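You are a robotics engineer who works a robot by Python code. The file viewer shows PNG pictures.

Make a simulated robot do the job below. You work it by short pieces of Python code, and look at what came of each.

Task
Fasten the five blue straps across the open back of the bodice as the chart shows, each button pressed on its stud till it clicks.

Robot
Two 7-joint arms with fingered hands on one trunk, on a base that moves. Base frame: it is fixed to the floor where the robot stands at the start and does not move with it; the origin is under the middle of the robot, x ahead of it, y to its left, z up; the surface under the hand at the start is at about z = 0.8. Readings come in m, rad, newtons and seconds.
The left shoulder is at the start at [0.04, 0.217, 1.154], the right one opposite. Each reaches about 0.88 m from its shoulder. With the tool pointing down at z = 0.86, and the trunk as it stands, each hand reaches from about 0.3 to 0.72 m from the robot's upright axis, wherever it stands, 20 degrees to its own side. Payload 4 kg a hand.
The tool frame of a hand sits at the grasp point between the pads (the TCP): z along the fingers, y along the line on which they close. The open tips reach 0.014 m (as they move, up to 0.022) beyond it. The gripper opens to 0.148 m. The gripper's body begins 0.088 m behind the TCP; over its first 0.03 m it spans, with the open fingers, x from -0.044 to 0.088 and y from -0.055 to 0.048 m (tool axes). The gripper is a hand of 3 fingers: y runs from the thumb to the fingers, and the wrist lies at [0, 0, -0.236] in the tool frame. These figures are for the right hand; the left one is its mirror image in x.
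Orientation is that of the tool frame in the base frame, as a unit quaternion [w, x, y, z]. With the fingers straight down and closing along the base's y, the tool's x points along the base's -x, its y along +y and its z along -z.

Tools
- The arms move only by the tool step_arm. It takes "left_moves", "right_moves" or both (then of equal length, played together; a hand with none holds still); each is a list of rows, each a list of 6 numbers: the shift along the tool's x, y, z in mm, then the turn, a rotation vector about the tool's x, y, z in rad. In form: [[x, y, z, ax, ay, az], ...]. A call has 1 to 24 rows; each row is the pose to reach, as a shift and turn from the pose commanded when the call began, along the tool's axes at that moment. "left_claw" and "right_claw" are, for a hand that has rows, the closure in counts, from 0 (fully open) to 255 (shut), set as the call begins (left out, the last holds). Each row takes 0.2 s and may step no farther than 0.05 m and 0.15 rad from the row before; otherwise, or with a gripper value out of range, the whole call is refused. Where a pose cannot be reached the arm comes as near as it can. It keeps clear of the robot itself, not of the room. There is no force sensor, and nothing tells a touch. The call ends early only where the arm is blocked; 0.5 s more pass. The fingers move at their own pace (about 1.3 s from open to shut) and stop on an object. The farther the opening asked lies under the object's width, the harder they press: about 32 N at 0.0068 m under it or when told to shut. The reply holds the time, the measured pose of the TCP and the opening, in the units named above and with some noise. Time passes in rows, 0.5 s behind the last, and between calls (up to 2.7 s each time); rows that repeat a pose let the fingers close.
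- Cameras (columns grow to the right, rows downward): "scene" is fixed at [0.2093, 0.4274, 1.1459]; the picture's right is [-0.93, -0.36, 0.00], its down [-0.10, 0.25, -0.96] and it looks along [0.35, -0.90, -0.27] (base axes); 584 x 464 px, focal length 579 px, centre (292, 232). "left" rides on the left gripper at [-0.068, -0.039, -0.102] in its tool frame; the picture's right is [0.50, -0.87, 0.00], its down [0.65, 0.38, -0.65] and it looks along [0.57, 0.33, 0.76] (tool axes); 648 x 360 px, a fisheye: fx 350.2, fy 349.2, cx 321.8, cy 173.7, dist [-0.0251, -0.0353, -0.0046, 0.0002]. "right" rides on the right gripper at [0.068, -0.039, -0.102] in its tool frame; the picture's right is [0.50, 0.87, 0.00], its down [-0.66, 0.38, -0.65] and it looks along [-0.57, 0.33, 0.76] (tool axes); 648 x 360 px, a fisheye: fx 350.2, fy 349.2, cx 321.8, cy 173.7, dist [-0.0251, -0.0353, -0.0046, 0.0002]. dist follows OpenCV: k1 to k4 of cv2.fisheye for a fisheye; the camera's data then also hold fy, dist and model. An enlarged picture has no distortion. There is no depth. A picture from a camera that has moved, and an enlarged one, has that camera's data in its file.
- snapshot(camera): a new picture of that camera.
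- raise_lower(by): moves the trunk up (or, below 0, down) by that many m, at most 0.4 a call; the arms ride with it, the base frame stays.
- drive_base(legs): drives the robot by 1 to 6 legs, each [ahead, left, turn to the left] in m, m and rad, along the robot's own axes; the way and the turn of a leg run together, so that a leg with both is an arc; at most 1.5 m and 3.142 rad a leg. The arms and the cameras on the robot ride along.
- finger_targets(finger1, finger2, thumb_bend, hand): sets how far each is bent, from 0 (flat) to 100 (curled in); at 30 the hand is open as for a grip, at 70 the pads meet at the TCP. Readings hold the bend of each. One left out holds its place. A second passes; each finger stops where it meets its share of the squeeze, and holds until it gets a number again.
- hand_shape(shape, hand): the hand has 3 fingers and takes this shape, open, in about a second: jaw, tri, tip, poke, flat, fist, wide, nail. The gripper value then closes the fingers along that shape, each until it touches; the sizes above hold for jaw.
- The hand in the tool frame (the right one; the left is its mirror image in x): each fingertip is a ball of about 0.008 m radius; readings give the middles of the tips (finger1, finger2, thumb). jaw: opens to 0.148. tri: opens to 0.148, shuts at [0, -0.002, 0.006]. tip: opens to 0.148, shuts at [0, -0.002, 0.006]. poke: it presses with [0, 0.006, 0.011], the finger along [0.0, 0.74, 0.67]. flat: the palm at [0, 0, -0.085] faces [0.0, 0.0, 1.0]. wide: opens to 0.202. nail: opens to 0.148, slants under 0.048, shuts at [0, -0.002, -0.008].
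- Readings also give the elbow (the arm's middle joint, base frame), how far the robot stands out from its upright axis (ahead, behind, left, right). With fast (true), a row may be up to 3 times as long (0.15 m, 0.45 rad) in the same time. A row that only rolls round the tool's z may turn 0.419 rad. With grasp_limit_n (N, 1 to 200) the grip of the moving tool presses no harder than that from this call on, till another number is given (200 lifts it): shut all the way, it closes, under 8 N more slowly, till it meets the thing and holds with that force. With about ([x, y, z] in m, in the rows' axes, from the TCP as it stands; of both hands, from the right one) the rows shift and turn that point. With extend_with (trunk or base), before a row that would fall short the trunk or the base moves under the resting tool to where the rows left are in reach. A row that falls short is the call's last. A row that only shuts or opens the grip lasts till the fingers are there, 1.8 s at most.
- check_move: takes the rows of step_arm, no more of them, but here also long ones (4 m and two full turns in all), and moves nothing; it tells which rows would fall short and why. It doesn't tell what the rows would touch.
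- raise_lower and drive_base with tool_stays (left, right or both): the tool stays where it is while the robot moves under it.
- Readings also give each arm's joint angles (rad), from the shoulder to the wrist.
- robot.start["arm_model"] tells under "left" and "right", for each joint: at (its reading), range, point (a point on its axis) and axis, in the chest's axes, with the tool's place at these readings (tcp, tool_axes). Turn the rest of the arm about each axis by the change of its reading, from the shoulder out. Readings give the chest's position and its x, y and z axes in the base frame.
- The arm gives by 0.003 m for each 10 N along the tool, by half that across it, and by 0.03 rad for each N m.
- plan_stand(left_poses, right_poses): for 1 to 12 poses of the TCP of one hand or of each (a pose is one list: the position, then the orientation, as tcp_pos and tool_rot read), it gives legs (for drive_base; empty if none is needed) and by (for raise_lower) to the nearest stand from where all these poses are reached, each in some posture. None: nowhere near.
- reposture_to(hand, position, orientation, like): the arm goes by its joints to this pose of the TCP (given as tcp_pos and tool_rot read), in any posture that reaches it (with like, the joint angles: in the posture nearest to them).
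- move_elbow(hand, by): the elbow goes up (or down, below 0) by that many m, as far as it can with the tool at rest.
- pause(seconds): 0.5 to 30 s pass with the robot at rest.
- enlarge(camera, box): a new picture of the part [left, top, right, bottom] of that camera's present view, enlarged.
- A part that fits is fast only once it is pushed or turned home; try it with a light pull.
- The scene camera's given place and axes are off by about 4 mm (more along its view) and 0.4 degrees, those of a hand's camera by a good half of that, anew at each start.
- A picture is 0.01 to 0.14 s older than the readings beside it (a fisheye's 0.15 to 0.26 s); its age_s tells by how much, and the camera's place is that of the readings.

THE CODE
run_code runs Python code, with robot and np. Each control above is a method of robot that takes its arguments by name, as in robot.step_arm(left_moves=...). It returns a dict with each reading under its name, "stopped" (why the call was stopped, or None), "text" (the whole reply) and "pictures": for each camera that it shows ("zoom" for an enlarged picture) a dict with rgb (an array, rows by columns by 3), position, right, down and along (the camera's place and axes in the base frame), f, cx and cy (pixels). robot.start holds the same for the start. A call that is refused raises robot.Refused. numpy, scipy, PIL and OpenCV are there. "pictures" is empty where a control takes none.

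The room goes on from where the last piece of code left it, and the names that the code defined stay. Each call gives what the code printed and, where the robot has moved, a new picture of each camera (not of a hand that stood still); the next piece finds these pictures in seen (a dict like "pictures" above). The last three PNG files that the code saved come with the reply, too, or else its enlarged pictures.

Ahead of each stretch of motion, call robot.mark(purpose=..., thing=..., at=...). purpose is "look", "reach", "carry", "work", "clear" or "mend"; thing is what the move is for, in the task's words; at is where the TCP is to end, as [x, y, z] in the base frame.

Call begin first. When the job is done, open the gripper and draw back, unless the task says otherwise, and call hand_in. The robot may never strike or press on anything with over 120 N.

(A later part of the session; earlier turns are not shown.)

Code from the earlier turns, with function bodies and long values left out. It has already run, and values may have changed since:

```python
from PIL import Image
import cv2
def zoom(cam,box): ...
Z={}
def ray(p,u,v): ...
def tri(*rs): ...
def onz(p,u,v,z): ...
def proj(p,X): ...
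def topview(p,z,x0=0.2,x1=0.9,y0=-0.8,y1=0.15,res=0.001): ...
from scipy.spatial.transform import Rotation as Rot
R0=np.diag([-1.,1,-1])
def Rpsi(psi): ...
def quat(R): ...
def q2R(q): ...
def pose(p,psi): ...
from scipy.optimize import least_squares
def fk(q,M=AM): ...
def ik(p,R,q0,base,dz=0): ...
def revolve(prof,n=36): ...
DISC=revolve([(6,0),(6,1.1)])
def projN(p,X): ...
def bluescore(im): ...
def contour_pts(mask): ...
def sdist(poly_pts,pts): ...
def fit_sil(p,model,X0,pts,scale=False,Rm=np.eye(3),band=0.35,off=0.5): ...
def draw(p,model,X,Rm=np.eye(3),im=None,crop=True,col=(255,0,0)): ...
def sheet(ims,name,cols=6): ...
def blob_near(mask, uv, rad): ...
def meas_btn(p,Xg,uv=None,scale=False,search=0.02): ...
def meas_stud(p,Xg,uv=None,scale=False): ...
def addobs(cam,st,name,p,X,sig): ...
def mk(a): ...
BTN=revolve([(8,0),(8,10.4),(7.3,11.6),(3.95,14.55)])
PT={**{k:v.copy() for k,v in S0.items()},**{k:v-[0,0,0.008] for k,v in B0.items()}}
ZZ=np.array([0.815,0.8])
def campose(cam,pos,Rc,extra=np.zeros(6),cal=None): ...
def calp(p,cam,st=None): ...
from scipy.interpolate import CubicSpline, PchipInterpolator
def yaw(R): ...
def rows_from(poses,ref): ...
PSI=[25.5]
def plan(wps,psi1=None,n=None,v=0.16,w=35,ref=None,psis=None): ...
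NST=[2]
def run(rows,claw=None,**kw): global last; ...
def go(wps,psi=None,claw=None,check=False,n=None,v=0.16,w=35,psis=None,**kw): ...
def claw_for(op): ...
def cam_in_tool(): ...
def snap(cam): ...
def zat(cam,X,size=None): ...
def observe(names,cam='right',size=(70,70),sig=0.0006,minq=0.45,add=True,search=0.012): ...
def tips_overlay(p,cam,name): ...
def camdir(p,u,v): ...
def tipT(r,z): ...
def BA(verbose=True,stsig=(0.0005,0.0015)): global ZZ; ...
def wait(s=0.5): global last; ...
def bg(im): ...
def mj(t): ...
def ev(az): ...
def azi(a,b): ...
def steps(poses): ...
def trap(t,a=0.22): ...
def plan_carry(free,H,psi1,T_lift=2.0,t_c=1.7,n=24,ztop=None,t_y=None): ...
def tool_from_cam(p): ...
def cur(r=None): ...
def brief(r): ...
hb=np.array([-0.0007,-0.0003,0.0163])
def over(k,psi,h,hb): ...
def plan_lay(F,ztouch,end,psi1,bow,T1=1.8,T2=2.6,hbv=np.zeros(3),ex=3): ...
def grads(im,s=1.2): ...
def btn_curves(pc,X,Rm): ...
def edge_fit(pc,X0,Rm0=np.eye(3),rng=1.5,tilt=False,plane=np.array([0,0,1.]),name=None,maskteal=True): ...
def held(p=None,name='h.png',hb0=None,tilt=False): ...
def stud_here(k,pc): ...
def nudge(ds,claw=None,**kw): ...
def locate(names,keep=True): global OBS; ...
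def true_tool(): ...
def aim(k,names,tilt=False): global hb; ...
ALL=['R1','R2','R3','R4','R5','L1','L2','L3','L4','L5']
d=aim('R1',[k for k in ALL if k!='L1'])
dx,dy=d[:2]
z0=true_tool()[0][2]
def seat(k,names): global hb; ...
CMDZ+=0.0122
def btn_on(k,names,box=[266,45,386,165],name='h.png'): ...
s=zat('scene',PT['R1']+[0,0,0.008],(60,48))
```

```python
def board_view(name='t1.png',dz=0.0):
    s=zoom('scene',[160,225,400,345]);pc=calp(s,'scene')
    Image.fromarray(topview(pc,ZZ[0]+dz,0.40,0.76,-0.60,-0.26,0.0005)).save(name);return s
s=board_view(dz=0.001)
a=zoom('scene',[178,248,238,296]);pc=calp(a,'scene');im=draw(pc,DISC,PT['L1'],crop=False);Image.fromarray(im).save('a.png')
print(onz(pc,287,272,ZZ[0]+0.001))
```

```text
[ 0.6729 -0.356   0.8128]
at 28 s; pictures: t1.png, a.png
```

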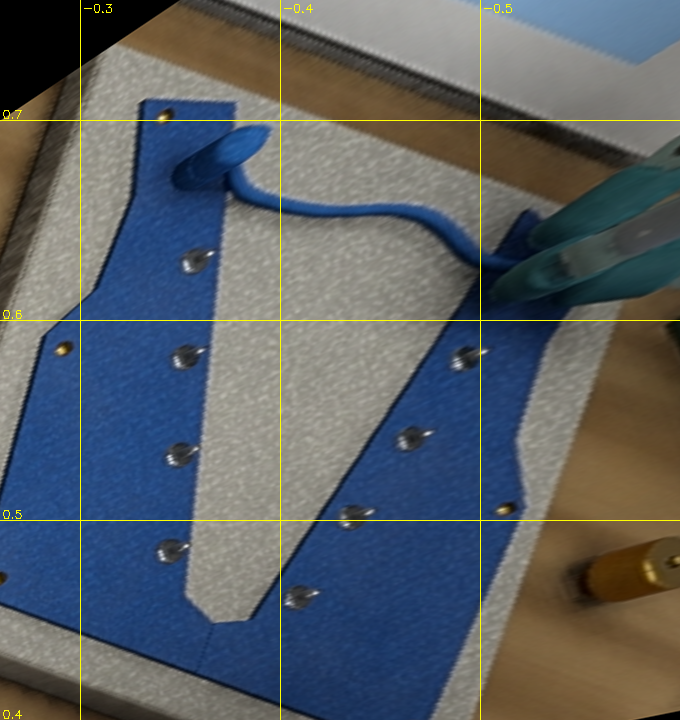

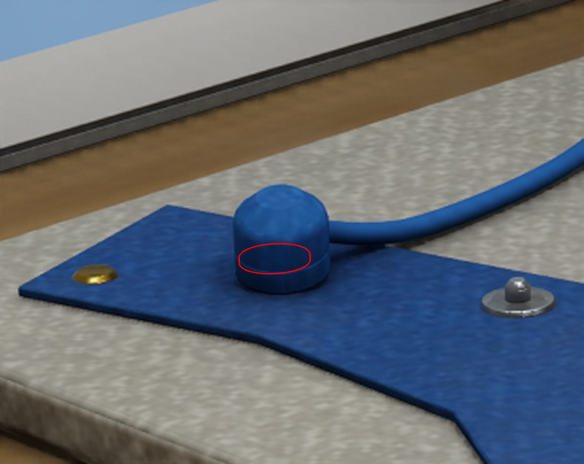

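```python
def hop(target,psi1,up=0.045,claw=None,n=None,wait_rows=1,rest=2,**kw):
    p0,Rr=cur();y0=yaw(Rr);y0+=360*np.round((PSI[0]-y0)/360);target=np.array(target,float)
    D=np.linalg.norm((target-p0)[:2])
    n=n or int(np.clip(np.ceil(max(D/0.028+3,abs(psi1-y0)/6.3+3)),7,24-wait_rows-rest))
    ztop=max(p0[2]+up,target[2]);tilt=Rot.from_matrix(Rr@Rpsi(y0).T).as_rotvec();out=[(p0,Rr)]*wait_rows
    for i in range(1,n+1):
        b=0.5-0.5*np.cos(np.pi*np.clip((i-1.5)/(n-1.5),0,1));p=p0+(target-p0)*b
        p[2]=p0[2]+(ztop-p0[2])*np.sin(np.pi/2*min(1,i/3.5))**1.5+(target[2]-ztop)*(0.5-0.5*np.cos(np.pi*np.clip((i-(n-4))/4,0,1)))
        c=trap((i-1.5)/(n-1.5),0.2)
        out.append((p,Rot.from_rotvec(tilt*(1-i/n)).as_matrix()@Rpsi(y0+(psi1-y0)*c)))
    out+=[out[-1]]*rest
    print('steps',steps(out),len(out))
    r=run(rows_from(out,(p0,Rr)),claw,**kw);PSI[0]=psi1;return r
Bq=np.array([0.673,-0.354,ZZ[0]])
robot.mark(purpose='reach',thing='second button of the long strap',at=list(Bq+[0,0,0.0165]))
r=hop(Bq+[0,0,0.045],105,claw=claw_for(0.034),grasp_limit_n=200)
Z['h']=zoom('right',[246,30,406,190]);Image.fromarray(Z['h']['rgb']).save('b.png')
sheet(locate(ALL+['A1','A2','B1','B2','C1','C2'],keep=False),'fit.png')
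s=zoom('scene',[235,225,315,289]);Image.fromarray(draw(calp(s,'scene'),BTN,PT['R1']+[0,0,0.0012],crop=False)).save('a.png')
```

```text
steps (np.float64(0.032237740304230746), np.float64(0.05070461907395696)) 13
t 31.9 tcp [ 0.6725 -0.3555  0.86  ] cam-tcp [ 0.6714 -0.3542  0.8605] yaw 104.9 z-axis [ 0.0018  0.0023 -1.    ] open 0.0343 stopped None
  tips [[0.0221, 0.0122, 0.0056], [-0.0222, 0.0118, 0.0055], [0.0001, -0.0253, 0.0061]] q [-0.637, 2.103, 0.229, 1.616, -1.494, 1.307, -0.007] trunk [-0.245, 0.261]
R2 q 0.85 shift [-0.35  1.6  -0.55]
R3 q 0.86 shift [-0.21  1.39 -0.27]
R4 q 0.82 shift [-0.14  1.05  0.02]
R5 q 0.79 shift [-0.12  0.75  0.2 ]
L1 q 0.71 shift [-0.91  1.53  0.76]
L3 q 0.91 shift [-0.56  0.93  0.88]
L4 q 0.88 shift [-0.4   0.77  0.81]
A1 q 0.86 shift [-1.59  0.47  2.15]
station delta [-0.0533 -0.8419 -1.138   4.6396  0.7085  6.2017] res [0.6 0.4 0.1 0.3 0.5 0.6 0.4 0.3]
at 32 s; pictures: scene, right, b.png, fit.png, a.png
```

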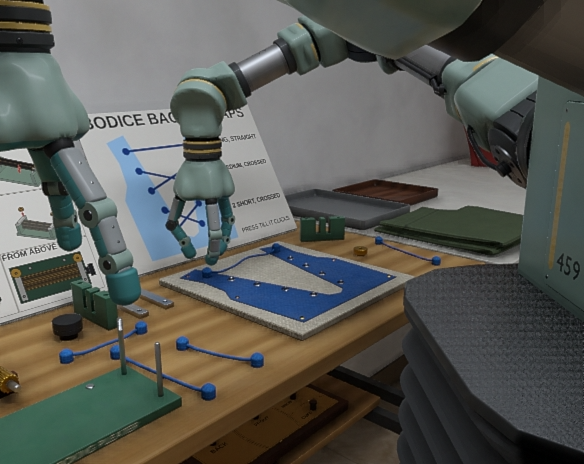

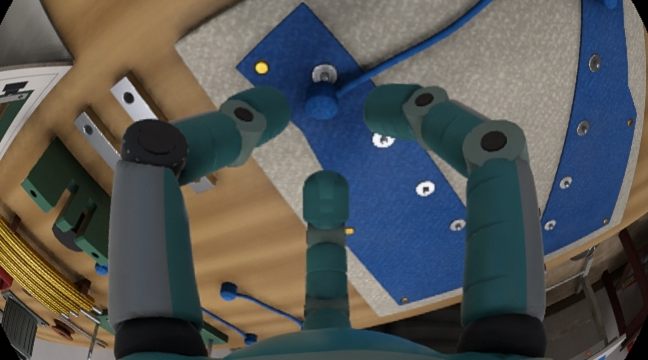

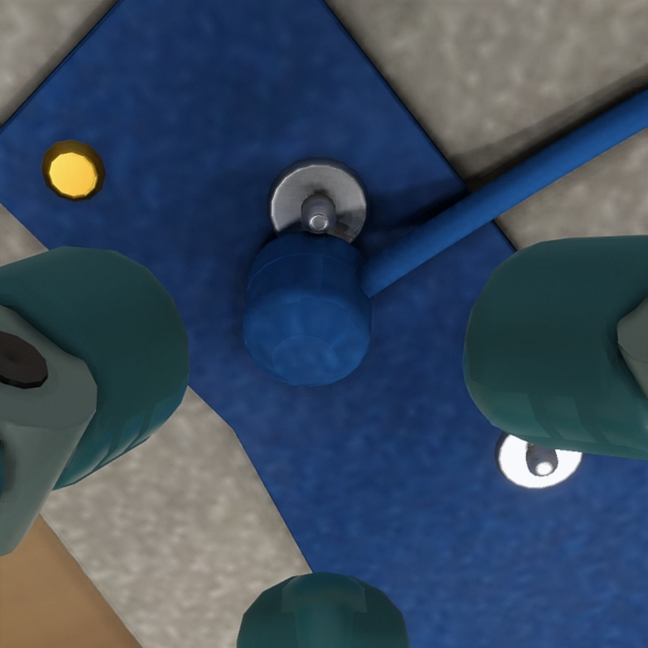

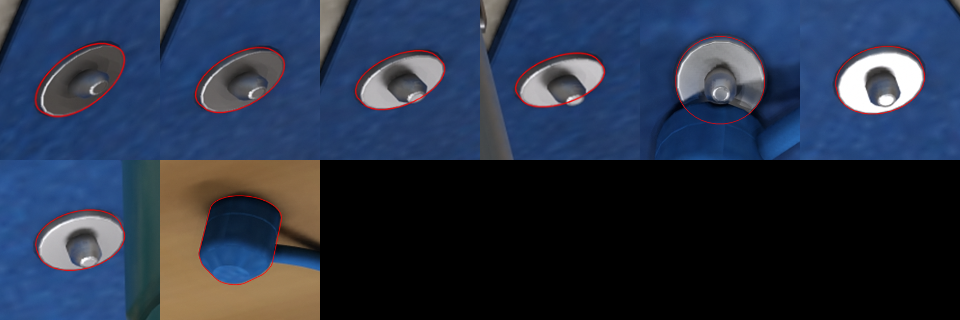

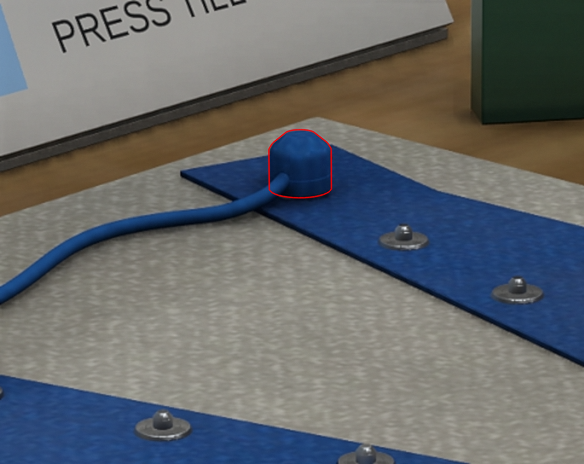

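```python
pc=calp(Z['h'],'right',NST[0]);ps=calp(a,'scene')
Xg=onz(pc,306,352,ZZ[0]+0.015);Xg[2]=ZZ[0]+0.0005
X,Rm,q=edge_fit(pc,Xg,rng=2,tilt=True,name='h.png');print(X,Rm[:,2],q,'dist',np.linalg.norm((X-PT['L1'])[:2]),'az stud',azi(X,PT['L1']))
Xs,Rs,qs=edge_fit(ps,X,rng=2,name='h2.png');print('scene',Xs,qs)
for uv,h in [((372,280),0.0085),((450,226),0.007),((530,173),0.007),((640,105),0.008)]:
    c=onz(pc,*uv,ZZ[0]+h);print(c,'az',azi(X,c)%360,'r',np.linalg.norm((c-X)[:2]))
print(true_tool())
```

```text
[ 0.6722 -0.3541  0.8123] [-0.0981  0.1878  0.9773] 0.6204074928850395 dist 0.0102110898538506 az stud -50.57962593706678
scene [ 0.6729 -0.3547  0.8123] 0.7191363013863137
[ 0.6701 -0.3625  0.8203] az 256.04321370249454 r 0.008687028548658233
[ 0.6679 -0.3735  0.8188] az 257.729276788393 r 0.019860780162228277
[ 0.6663 -0.3844  0.8188] az 258.9661012238223 r 0.030896440476921472
[ 0.6641 -0.3982  0.8198] az 259.60572771683604 r 0.04489404596221399
(array([ 0.6726, -0.3556,  0.8605]), array([[ 0.2529, -0.9675,  0.0018],
       [-0.9675, -0.2529, -0.0043],
       [ 0.0046, -0.0007, -1.    ]]))
at 32 s; pictures: h.png, h2.png
```

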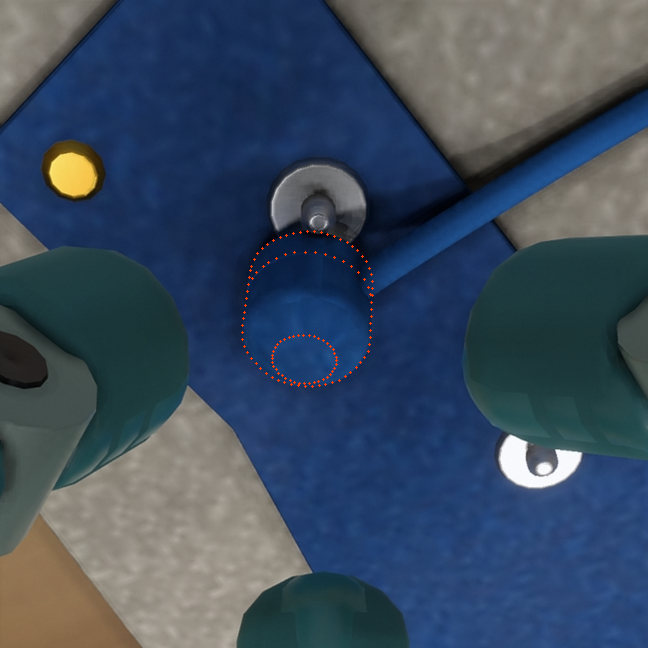

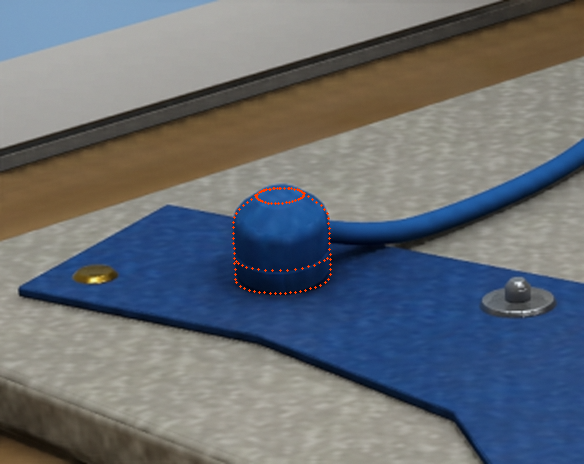

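```python
def goto_true(wps,psi1=None,n=4,rest=1,claw=None,**kw):
    ref=true_tool();poses,psi1=plan(wps,psi1,n,ref=ref);poses+=[poses[-1]]*rest
    print('steps',steps(poses));r=run(rows_from(poses,ref),claw,**kw);PSI[0]=psi1;return r
G=PT['L1']+0.0145*ev(130)+[0,0,0.0168]
robot.mark(purpose='reach',thing='second button of the long strap',at=list(G))
ref=true_tool();poses=[]
for i in range(1,7):
    a=trap(i/4.5,0.25);b=0.5-0.5*np.cos(np.pi*i/6)
    p=ref[0]+(G-ref[0])*a;p[2]=ref[0][2]+(G[2]-ref[0][2])*b
    poses.append((p,Rpsi(104.7+(81-104.7)*a)))
poses+=[poses[-1]];print(steps(poses))
r=run(rows_from(poses,ref));PSI[0]=81
locate(ALL+['A1','A2','B1','B2','C1','C2'],keep=False);print(true_tool()[0],G)
Z['h']=zoom('right',[246,50,406,210]);Image.fromarray(Z['h']['rgb']).save('b.png')
s=zat('scene',PT['L1']+[0,0,0.008],(60,48));Image.fromarray(s['rgb']).save('a.png')
```

```text
(np.float64(0.008160000830109626), np.float64(0.12256089858449028))
t 33.5 tcp [ 0.6693 -0.3498  0.8295] cam-tcp [ 0.6691 -0.3494  0.8286] yaw 81.6 z-axis [ 0.0003 -0.0006 -1.    ] open 0.0343 stopped None
  tips [[0.0221, 0.0122, 0.0056], [-0.0222, 0.0118, 0.0055], [0.0001, -0.0253, 0.0061]] q [-0.717, 2.107, 0.236, 1.632, -1.482, 1.211, 0.457] trunk [-0.245, 0.261]
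R3 q 0.84 shift [-0.14  1.05 -0.2 ]
R4 q 0.77 shift [ 0.1   0.87 -0.27]
R5 q 0.77 shift [ 0.23  0.82 -0.36]
L5 q 0.76 shift [ 0.34  0.42 -0.33]
B1 q 0.89 shift [ 0.01 -0.24 -0.69]
C2 q 0.88 shift [-0.19 -0.33 -0.63]
station delta [-0.5995  0.007  -1.112  -0.474   1.2431 -1.6431] res [0.5 0.1 0.1 0.3 0.3 0.2]
[ 0.6697 -0.3499  0.8295] [ 0.6693 -0.3509  0.8286]
at 34 s; pictures: scene, right, b.png, a.png
```

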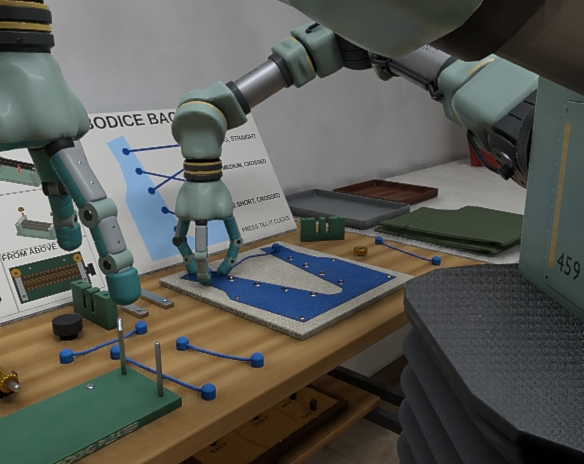

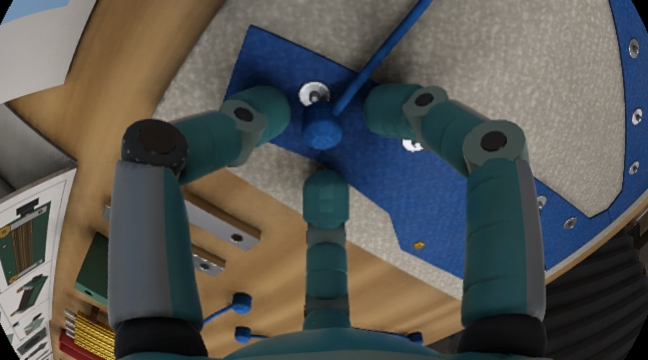

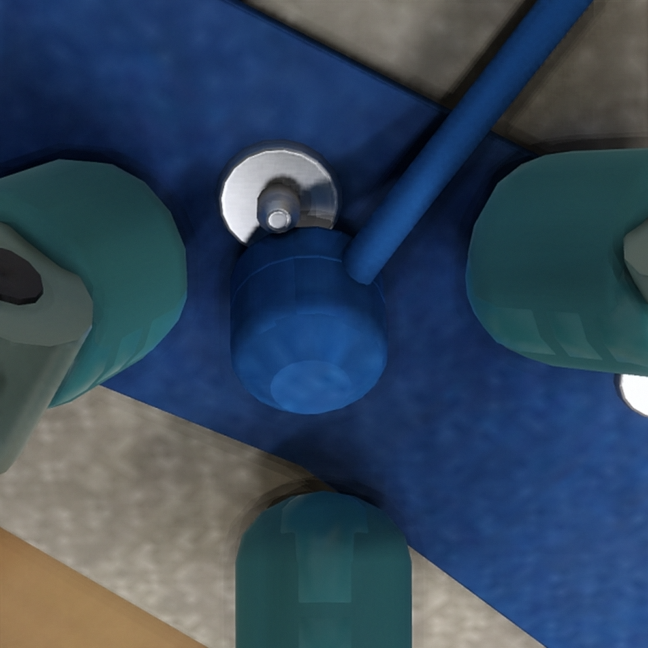

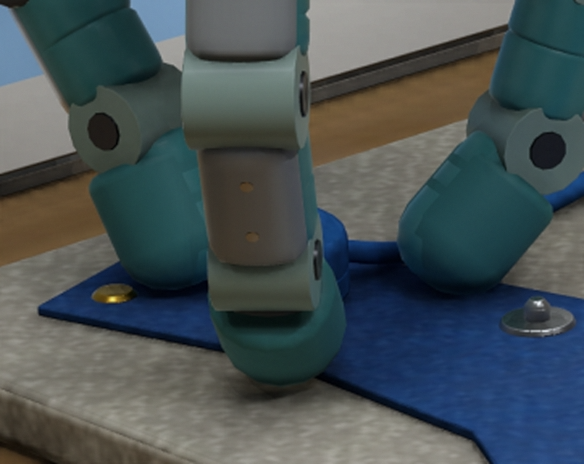

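```python
pc2=calp(Z['h'],'right',NST[0])
X2,Rm2,q=edge_fit(pc2,X,Rm0=Rm,rng=1.5,tilt=True,name='h.png');print(X2,Rm2[:,2],q,'dist',np.linalg.norm((X2-PT['L1'])[:2]))
X3,Rm3,q=edge_fit(pc2,X+[0,0,0.0005],rng=1.5,tilt=True,name='h2.png');print(X3,Rm3[:,2],q,'dist',np.linalg.norm((X3-PT['L1'])[:2]))
print('top centre',tri(ray(pc2,308,386),ray(pc,305,359),ray(ps,281,197)))
print('stud here',stud_here('L1',pc2), 'post top',tri(ray(pc2,279,218),ray(pc,318,221)))
print('tool',true_tool()[0])
```

```text
[ 0.6728 -0.3534  0.8123] [-0.1081  0.19    0.9758] 0.7229641486197548 dist 0.010416234460098614
[ 0.6729 -0.3537  0.8128] [-0.1074  0.1907  0.9757] 0.733460463564788 dist 0.010088628762174024
top centre (array([ 0.6715, -0.3519,  0.8278]), array([0.56, 0.2 , 0.37]))
stud here (array([ 0.6789, -0.3613,  0.8118]), np.float64(0.58229122981182), array([ 0.6733, -0.3469,  0.7787])) post top (array([ 0.6792, -0.3624,  0.8174]), array([0.01, 0.01]))
tool [ 0.6697 -0.3499  0.8295]
at 34 s; pictures: h.png, h2.png
```

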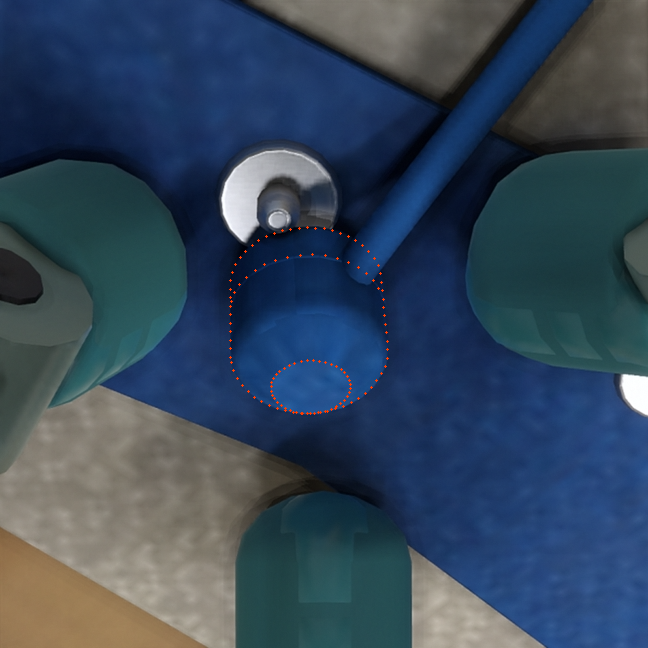

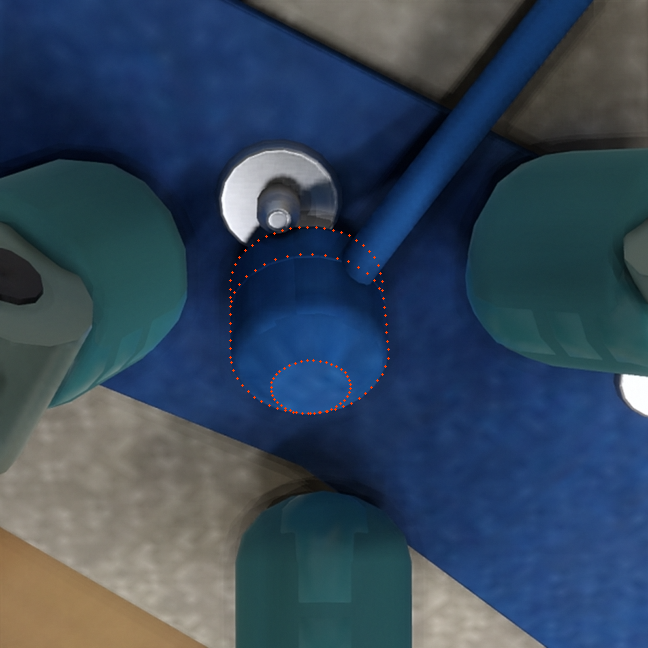

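```python
r=nudge([[0.5,-0.5,-0.8]]*4,claw=255,grasp_limit_n=6)
Z['h']=zoom('right',[266,45,386,165]);Image.fromarray(Z['h']['rgb']).save('b.png')
```

```text
t 35.0 tcp [ 0.6694 -0.3499  0.8299] cam-tcp [ 0.6696 -0.3496  0.8291] yaw 81.2 z-axis [ 0.0034  0.0007 -1.    ] open 0.0125 stopped None
  tips [[0.0161, 0.0088, 0.006], [-0.0089, 0.0055, 0.0058], [-0.0002, -0.0151, 0.0063]] q [-0.719, 2.107, 0.236, 1.63, -1.482, 1.208, 0.466] trunk [-0.245, 0.261]
at 35 s; pictures: scene, right, b.png
```

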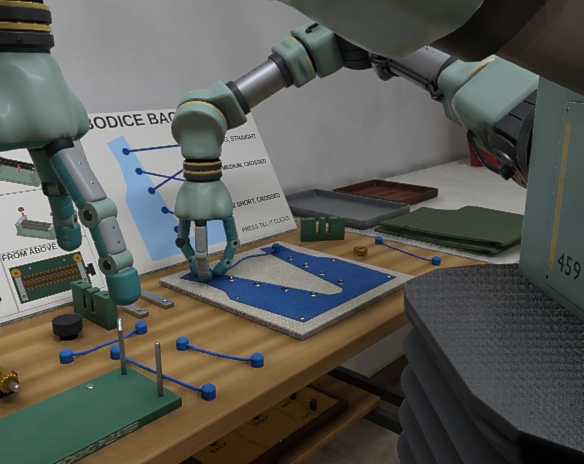

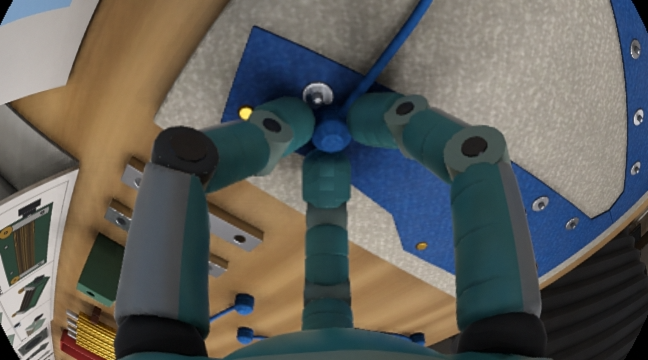

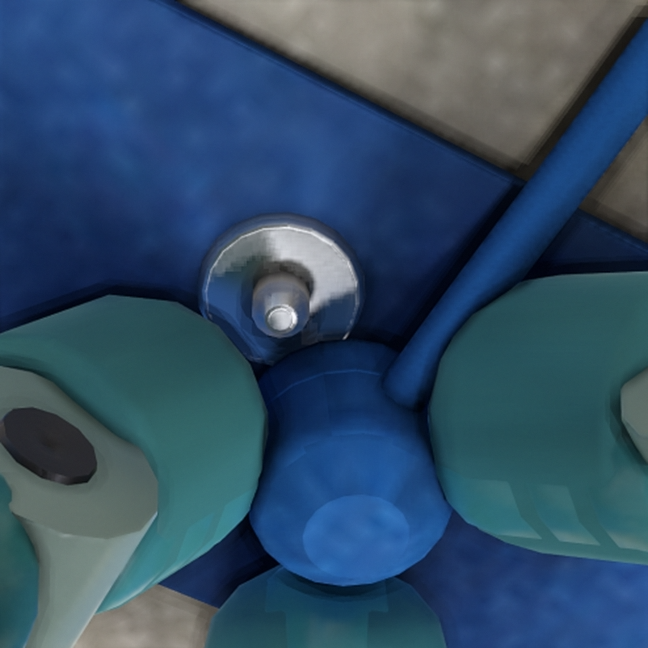

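```python
locate(ALL+['A1','A2','B1','B2','C1','C2'],keep=False);t,R=true_tool();print(t)
pc=calp(Z['h'],'right',NST[0]);Xg=onz(pc,356,537,ZZ[0]+0.0155);Xg[2]=ZZ[0]+0.0008
X,Rm,q=edge_fit(pc,Xg,rng=2,tilt=True,name='h.png');print(X,Rm[:,2],q,'in tool',R.T@(X-t))
s=zat('scene',PT['L1']+[0,0,0.008],(60,48));Image.fromarray(s['rgb']).save('a.png')
```

```text
R3 q 0.84 shift [-0.87  1.47  0.6 ]
R4 q 0.79 shift [-0.45  1.32  0.58]
R5 q 0.76 shift [-0.2   1.34  0.54]
L4 q 0.83 shift [-0.18  0.61  0.6 ]
L5 q 0.77 shift [-0.03  0.76  0.54]
B1 q 0.89 shift [0.06 0.08 0.1 ]
C2 q 0.88 shift [-0.43 -0.05 -0.06]
station delta [-1.2736 -0.5209 -0.8076  0.1806  2.4393 -3.6623] res [0.8 0.  0.  0.2 0.5 0.7 0.5]
[ 0.6709 -0.3501  0.8293]
[ 0.6705 -0.3517  0.8126] [-0.0815  0.0087  0.9966] 0.5194722811062933 in tool [0.0016 0.0002 0.0167]
at 35 s; pictures: h.png, a.png
```

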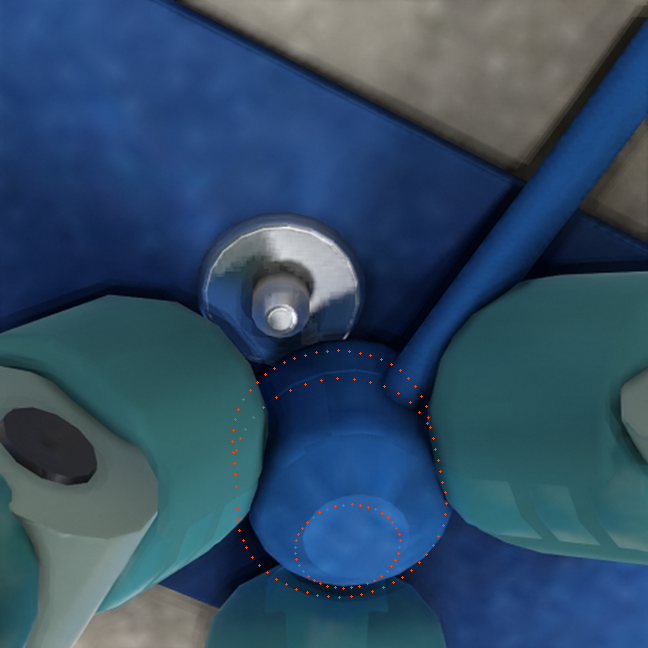

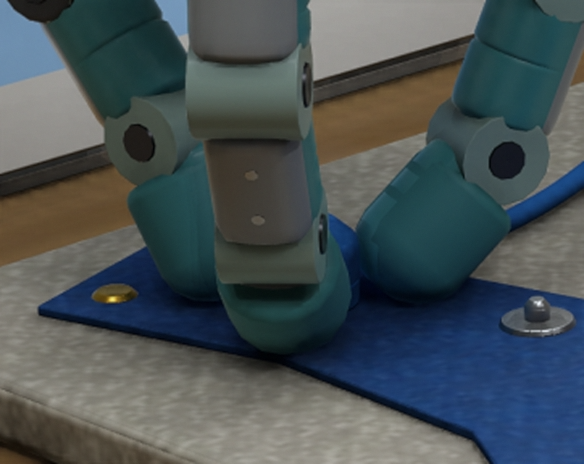

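```python
def edge_fit2(pc,X0,Rm0=np.eye(3),plane=np.array([0,0,1.]),name='h.png',rng=3):
    best=None;e1=np.cross(plane,[1,0,0.]);e1/=np.linalg.norm(e1);e2=np.cross(plane,e1)
    for a,b in [(0,0),(.07,0),(-.07,0),(0,.07),(0,-.07)]:
        Ri=Rot.from_rotvec(a*e1+b*e2).as_matrix()@Rm0
        o=edge_fit(pc,X0,Ri,rng=rng,tilt=True,plane=plane)
        if best is None or o[2]>best[2]: best=o
    X,Rm,q=best;out=pc['rgb'].copy()
    for u,v in btn_curves(pc,X,Rm)[0][::3]: cv2.circle(out,(int(u),int(v)),1,(255,60,0),-1)
    if name: Image.fromarray(out).save(name)
    return best
def held(p=None,name='h.png',hb0=None,tilt=True):
    p=zoom('right',[266,45,386,165]) if p is None else p
    pc=calp(p,'right');t,R=tool_from_cam(p);hb0=hb if hb0 is None else hb0
    X,Rm,q=edge_fit2(pc,t+R@hb0,R@R0,plane=-R[:,2],name=name)
    return R.T@(X-t),Rm[:,2],q,pc
X,Rm,q=edge_fit2(pc,Xg,name='h2.png');print(X,Rm[:,2],q,'in tool',R.T@(X-t))
hb=R.T@(X-t);hb[2]=0.0167
dd=(PT['L1']-X)*1e3;print(dd)
robot.mark(purpose='carry',thing='second button of the long strap',at=list(over('L1',81,0.0012,hb)))
r=nudge([[0,0,0],[0,0,5],[dd[0]*.2,dd[1]*.2,14],[dd[0]*.7,dd[1]*.7,21],[dd[0],dd[1],23],[dd[0],dd[1],23],[dd[0],dd[1],23],[dd[0],dd[1],23]],claw=255,grasp_limit_n=200)
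NB=ALL+['A1','A2','B1','B2','C1','C2'];NB.remove('R1')
d=aim('L1',NB)
```

```text
[ 0.6702 -0.353   0.8126] [-0.0728  0.0236  0.9971] 0.5977613914570591 in tool [0.0029 0.0003 0.0167]
[ 8.4739 -9.0222 -0.8   ]
t 37.0 tcp [ 0.6775 -0.3596  0.851 ] cam-tcp [ 0.6777 -0.3611  0.8494] yaw 81.1 z-axis [ 0.0012  0.002  -1.    ] open 0.0001 stopped None
  tips [[0.0068, 0.0022, 0.0065], [-0.0019, 0.0033, 0.0052], [-0.0011, -0.0062, 0.0063]] q [-0.672, 2.112, 0.22, 1.583, -1.459, 1.271, 0.384] trunk [-0.245, 0.261]
R3 q 0.86 shift [ 0.18 -0.79 -0.03]
R4 q 0.82 shift [ 0.14 -1.11 -0.19]
R5 q 0.79 shift [ 0.04 -1.17 -0.26]
L1 q 0.88 shift [-0.34 -1.15 -0.51]
L4 q 0.89 shift [-0.31 -1.28 -0.37]
L5 q 0.78 shift [-0.3  -1.41 -0.4 ]
A2 q 0.86 shift [-1.05 -1.05 -0.5 ]
B1 q 0.89 shift [-0.78 -0.45 -0.78]
C2 q 0.89 shift [-0.94 -0.7  -1.02]
station delta [-0.6055  1.2036 -0.1451  0.8633 -1.5482 -0.0015] res [0.9 0.  0.3 0.8 0.3 0.7 0.5 0.7 0.7]
held [ 9.2549 -3.5193 16.7   ] axis [ 0.2057 -0.3092  0.9285] q 0.20 | true tool [ 0.6782 -0.3601  0.8502] | stud here [ 0.6787 -0.362   0.8118] q 0.89 map [ 0.6787 -0.362   0.8118]
to stud (mm) [ -1.5589   7.7521 -21.7653]
at 37 s; pictures: scene, right, h2.png, h.png
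```

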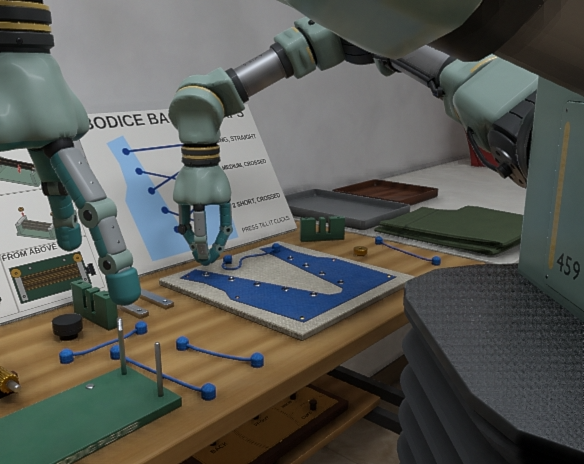

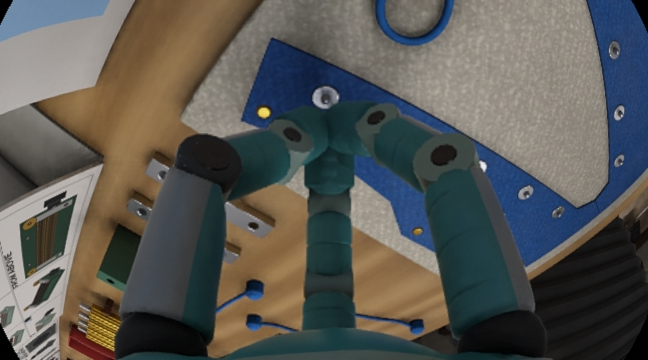

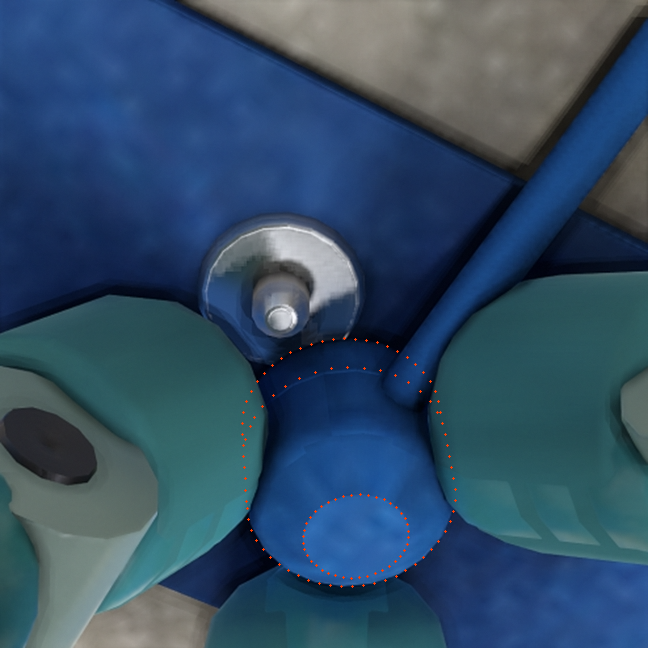

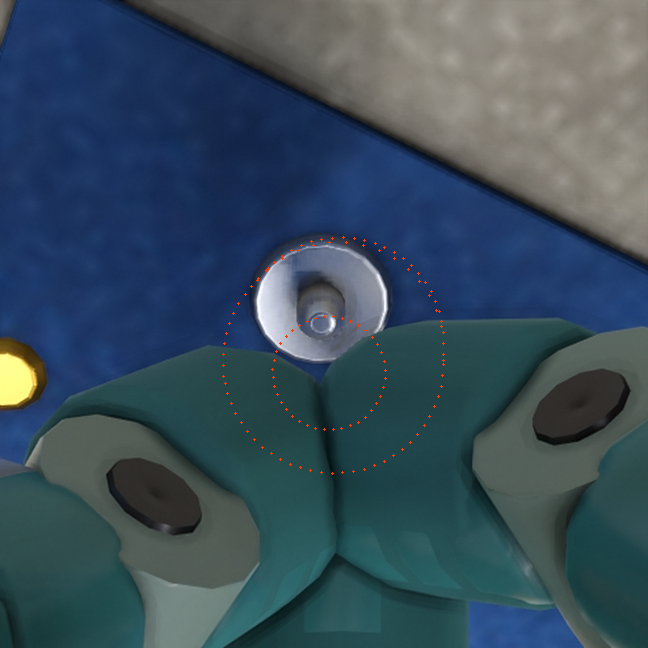

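```python
s=zoom('scene',[200,230,300,310]);Image.fromarray(s['rgb']).save('a.png');ps=calp(s,'scene')
Z['h']=zoom('right',[350,0,490,100]);Image.fromarray(Z['h']['rgb']).save('b.png')
s2=board_view(dz=0.0)
```

```text
at 37 s; pictures: a.png, b.png, t1.png
```

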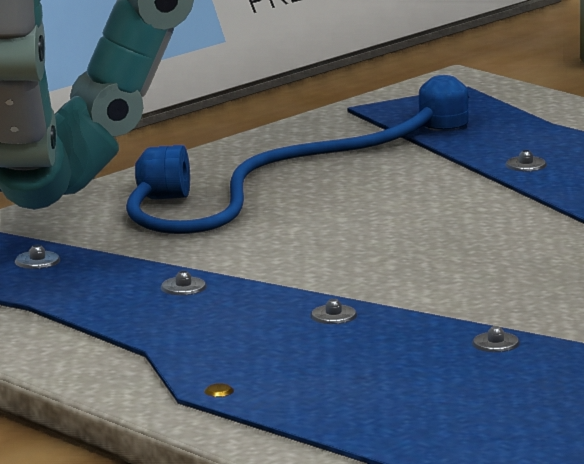

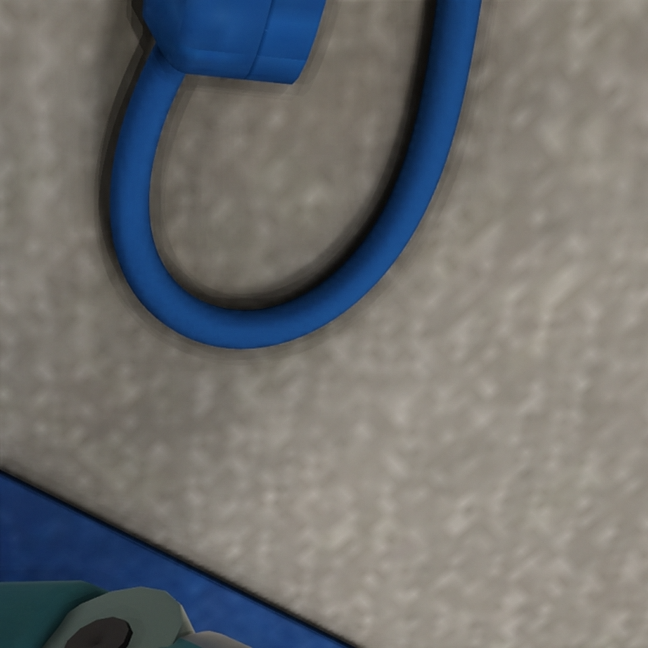

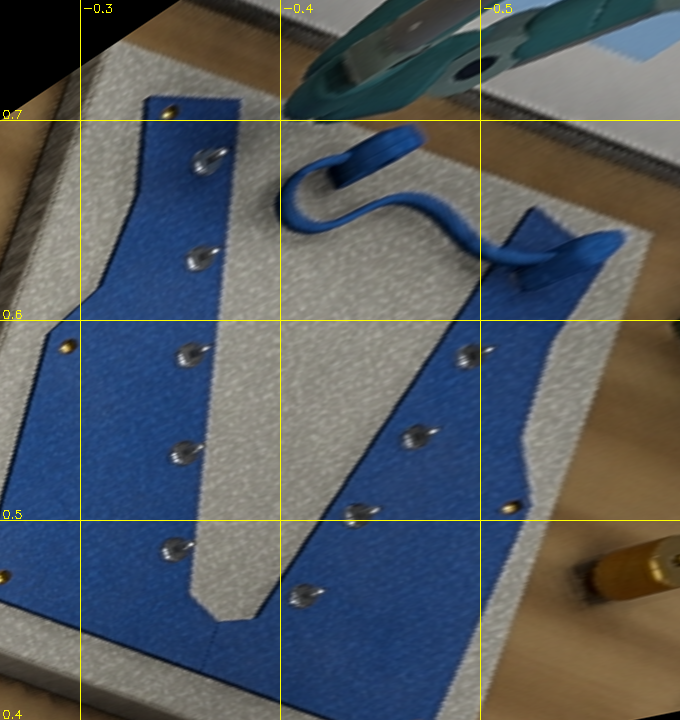

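```python
pc=calp(Z['h'],'right',NST[0])
ZB=ZZ[0]-0.0015
c=onz(ps,162,171,ZB+0.008);print('centre',c, 'hand cam px',projN(pc,c))
def lying(c,azb):
    b=ev(azb);a=-b;x=np.array([0,0,1.]);Rm=np.c_[x,np.cross(a,x),a];return c+b*0.00725,Rm
mS=cv2.GaussianBlur(bluescore(ps['rgb']),(0,0),0.8)>0.2;mH=cv2.GaussianBlur(bluescore(pc['rgb']),(0,0),0.8)>0.2
def fit_lying(views,c0,az0):
    a=np.r_[0,0,0,az0]
    for band in (0.3,0.15,0.08):
        def sil(p,a):
            X,Rm=lying(c0+a[:3]*1e-3,a[3]);return projN(p,X+BTN@Rm.T)
        sel=[]
        for p,m in views:
            pts=contour_pts(m);sz=0.008*p['f']/np.linalg.norm(c0-p['position']);sel.append((pts[np.abs(sdist(sil(p,a),pts))<band*sz+1],sz))
        s=least_squares(lambda a:np.concatenate([(sdist(sil(p,a),q)+.5)/sz*8 for (p,m),(q,sz) in zip(views,sel)]),a,loss='cauchy',f_scale=0.2,jac='3-point');a=s.x
    return c0+a[:3]*1e-3,a[3]
c1,azb=fit_lying([(ps,mS),(pc,mH)],c,195);print(c1,azb)
X,Rm=lying(c1,azb)
Image.fromarray(draw(ps,BTN,X,Rm,crop=False)).save('a.png');Image.fromarray(draw(pc,BTN,X,Rm,crop=False)).save('b.png')
# cord: match hand-camera points to the scene curve
curveS=np.array([(146,187),(134,203),(137,215),(160,224),(195,226),(225,216),(237,200),(237,180),(250,163),(280,152),(330,146),(380,137),(410,124),(430,112)],float)
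ss=np.linspace(0,len(curveS)-1,300);cs=CubicSpline(np.arange(len(curveS)),curveS)(ss)
for uv,rg in [((163,65),(0,2)),((130,200),(0,4)),((240,328),(2,6)),((385,240),(4,8)),((447,110),(5,9)),((459,5),(5,10))]:
    o=min(((tri(ray(pc,*uv),ray(ps,*q))) for q,s_ in zip(cs,ss) if rg[0]<=s_<=rg[1]),key=lambda o:o[1][0]);print(uv,o)
```

```text
centre [ 0.6744 -0.4301  0.8183] hand cam px [235.7255 -26.44  ]
[ 0.6748 -0.43    0.8177] 195.68902254957874
(163, 65) (array([ 0.6762, -0.4212,  0.8147]), array([0.02, 0.02]))
(130, 200) (array([ 0.6729, -0.4092,  0.8121]), array([0., 0.]))
(240, 328) (array([ 0.6557, -0.4021,  0.8123]), array([0.08, 0.08]))
(385, 240) (array([ 0.6461, -0.4155,  0.8123]), array([0.05, 0.05]))
(447, 110) (array([ 0.6482, -0.4278,  0.8136]), array([0., 0.]))
(459, 5) (array([ 0.652 , -0.4354,  0.8123]), array([0.01, 0.01]))
at 37 s; pictures: a.png, b.png
```

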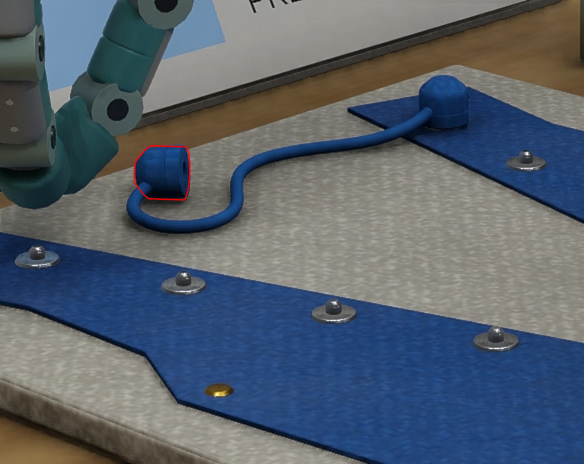

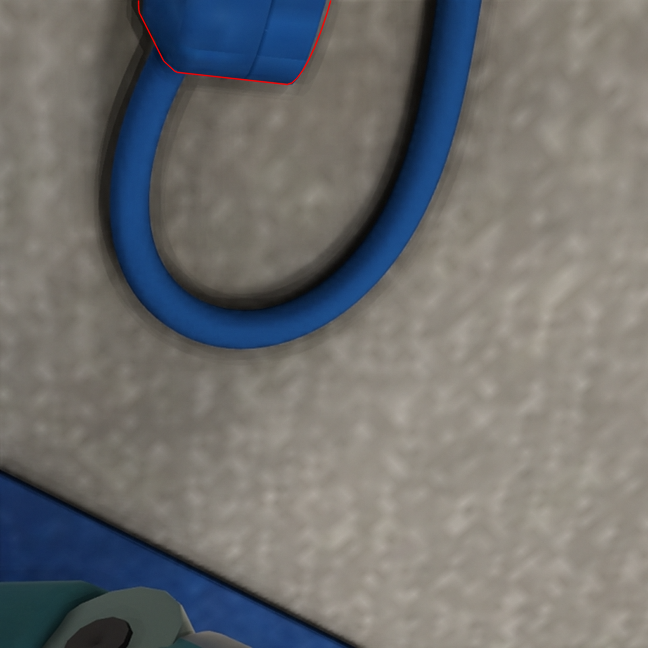

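```python
G=np.r_[c1[:2],ZB+0.0165]
robot.mark(purpose='mend',thing='fallen button of the long strap',at=list(G))
r=hop(G+[0,0,0.028],105.7,up=0.008,claw=claw_for(0.034),n=7,wait_rows=0,grasp_limit_n=200)
locate(NB,keep=False);print(true_tool()[0])
Z['h']=zoom('right',[226,10,426,210]);pc=calp(Z['h'],'right',NST[0])
mH=cv2.GaussianBlur(bg(pc['rgb']),(0,0),0.8)>0.15
c2,azb2=fit_lying([(ps,mS),(pc,mH)],c1,azb);print(c2,azb2)
im=draw(pc,BTN,*lying(c2,azb2),crop=False)
for T in tipT(0.025,0.0163):
    im=draw(pc,revolve([(7,0),(7,0.1)]),np.r_[c2[:2],ZB+0.0165]+Rpsi(105.7)@T,im=im,crop=False,col=(255,255,0))
Image.fromarray(im).save('b.png')
```

```text
steps (np.float64(0.019265003000397154), np.float64(0.09753160240653576)) 9
t 39.0 tcp [ 0.6752 -0.4281  0.8553] cam-tcp [ 0.6755 -0.4286  0.8553] yaw 105.7 z-axis [-0.0018 -0.0003 -1.    ] open 0.0328 stopped None
  tips [[0.0219, 0.0119, 0.0057], [-0.0227, 0.0117, 0.006], [-0.0006, -0.0247, 0.0061]] q [-0.548, 1.998, 0.126, 1.499, -1.532, 1.375, -0.236] trunk [-0.245, 0.261]
L2 q 0.67 shift [-1.76 -1.41  0.05]
L4 q 0.82 shift [-1.81 -2.23  0.47]
L5 q 0.76 shift [-1.85 -2.71  0.61]
station delta [-1.5779 -0.0534  1.2227 -0.1789 -3.3843  2.9375] res [0.4 0.1 0.7]
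[ 0.6764 -0.4266  0.8543]
[ 0.6747 -0.4298  0.8178] 195.47329848391794
at 39 s; pictures: scene, right, b.png
```

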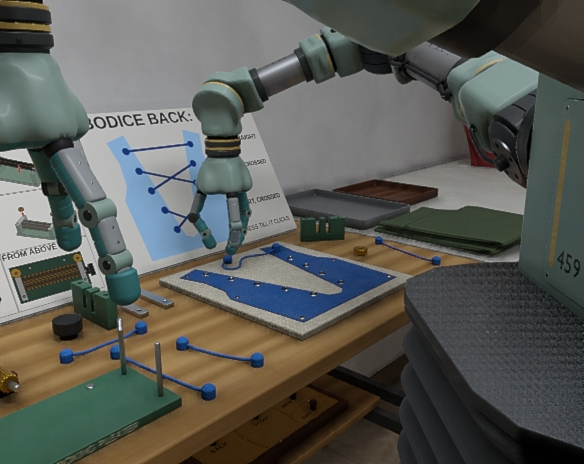

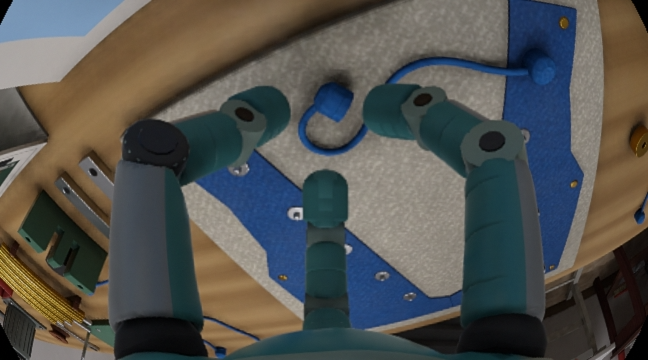

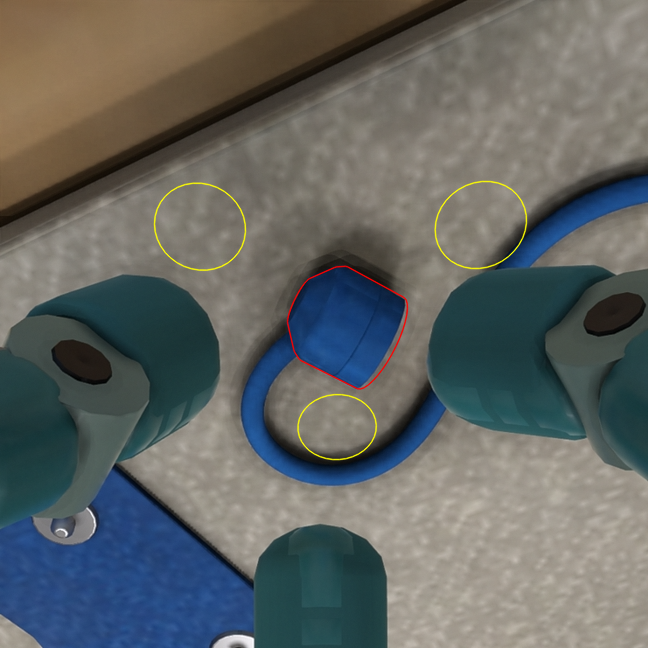

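```python
G=np.r_[(c2+0.0012*ev(azb2))[:2],ZB+0.0175]
r=goto_true([G],n=4,rest=1)
locate(NB,keep=False);t,R=true_tool();print(t,G)
Z['h']=zoom('right',[246,50,406,210]);pc=calp(Z['h'],'right',NST[0]);Image.fromarray(draw(pc,BTN,*lying(c2,azb2),crop=False)).save('b.png')
s=zat('scene',c2,(60,48));Image.fromarray(s['rgb']).save('a.png')
```

```text
steps (np.float64(0.008549963657981621), np.float64(0.003643497783337664))
t 40.2 tcp [ 0.6731 -0.4316  0.8298] cam-tcp [ 0.6727 -0.4317  0.8293] yaw 106.3 z-axis [ 0.0047  0.0041 -1.    ] open 0.0328 stopped None
  tips [[0.0219, 0.0119, 0.0057], [-0.0227, 0.0117, 0.006], [-0.0006, -0.0247, 0.0061]] q [-0.595, 1.969, 0.133, 1.511, -1.543, 1.311, -0.211] trunk [-0.245, 0.261]
L1 q 0.86 shift [-0.99 -1.57 -1.17]
L2 q 0.92 shift [-0.88 -1.74 -1.09]
L4 q 0.82 shift [-0.3  -1.57 -1.24]
L5 q 0.78 shift [-0.31 -1.67 -1.29]
station delta [-1.6109  0.7536 -1.2121 -1.1811 -0.3654 -0.3272] res [0.2 0.7 0.6 0.2]
[ 0.6739 -0.4306  0.8308] [ 0.6736 -0.4301  0.8278]
at 40 s; pictures: scene, right, b.png, a.png
```

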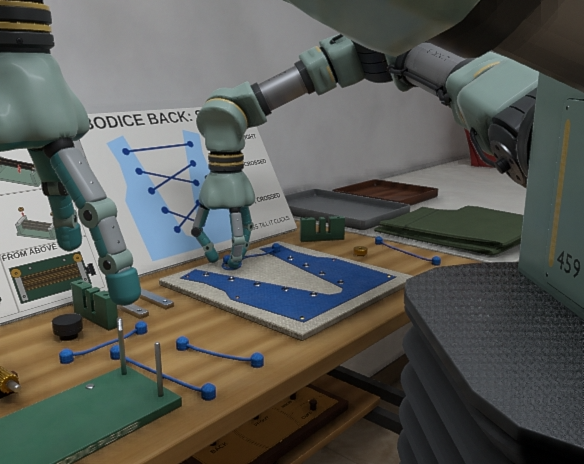

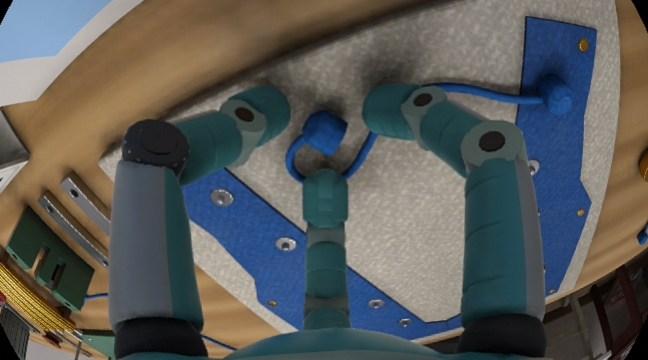

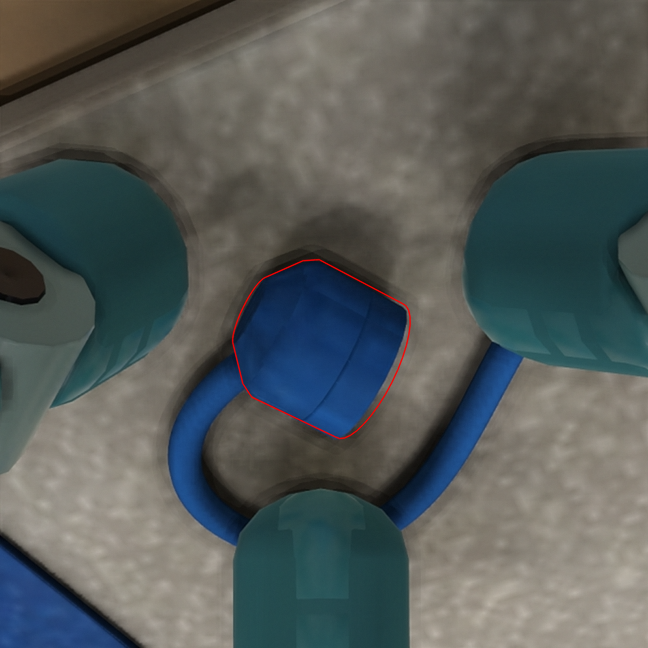

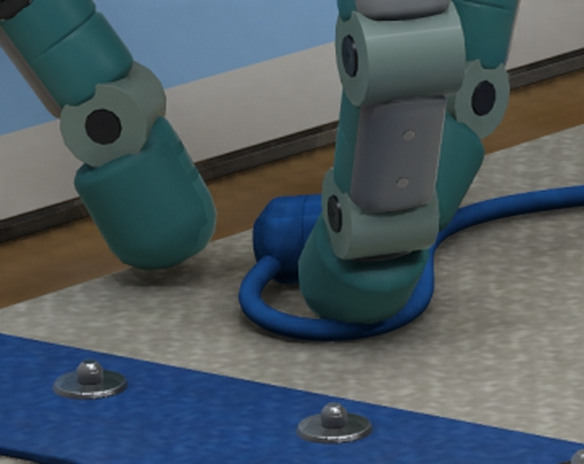

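```python
r=nudge([[0,0,1.2]]*7,claw=255,grasp_limit_n=4)
Z['h']=zoom('right',[246,50,406,210]);Image.fromarray(Z['h']['rgb']).save('b.png')
s=zat('scene',c2,(60,48));Image.fromarray(s['rgb']).save('a.png')
```

```text
t 41.6 tcp [ 0.673  -0.4316  0.8298] cam-tcp [ 0.6726 -0.4317  0.8293] yaw 106.3 z-axis [ 0.0046  0.0043 -1.    ] open 0.0143 stopped None
  tips [[0.0128, 0.0068, 0.0063], [-0.0126, 0.0074, 0.0054], [0.0003, -0.0153, 0.0055]] q [-0.595, 1.969, 0.133, 1.511, -1.543, 1.311, -0.211] trunk [-0.245, 0.261]
at 42 s; pictures: scene, right, b.png, a.png
```

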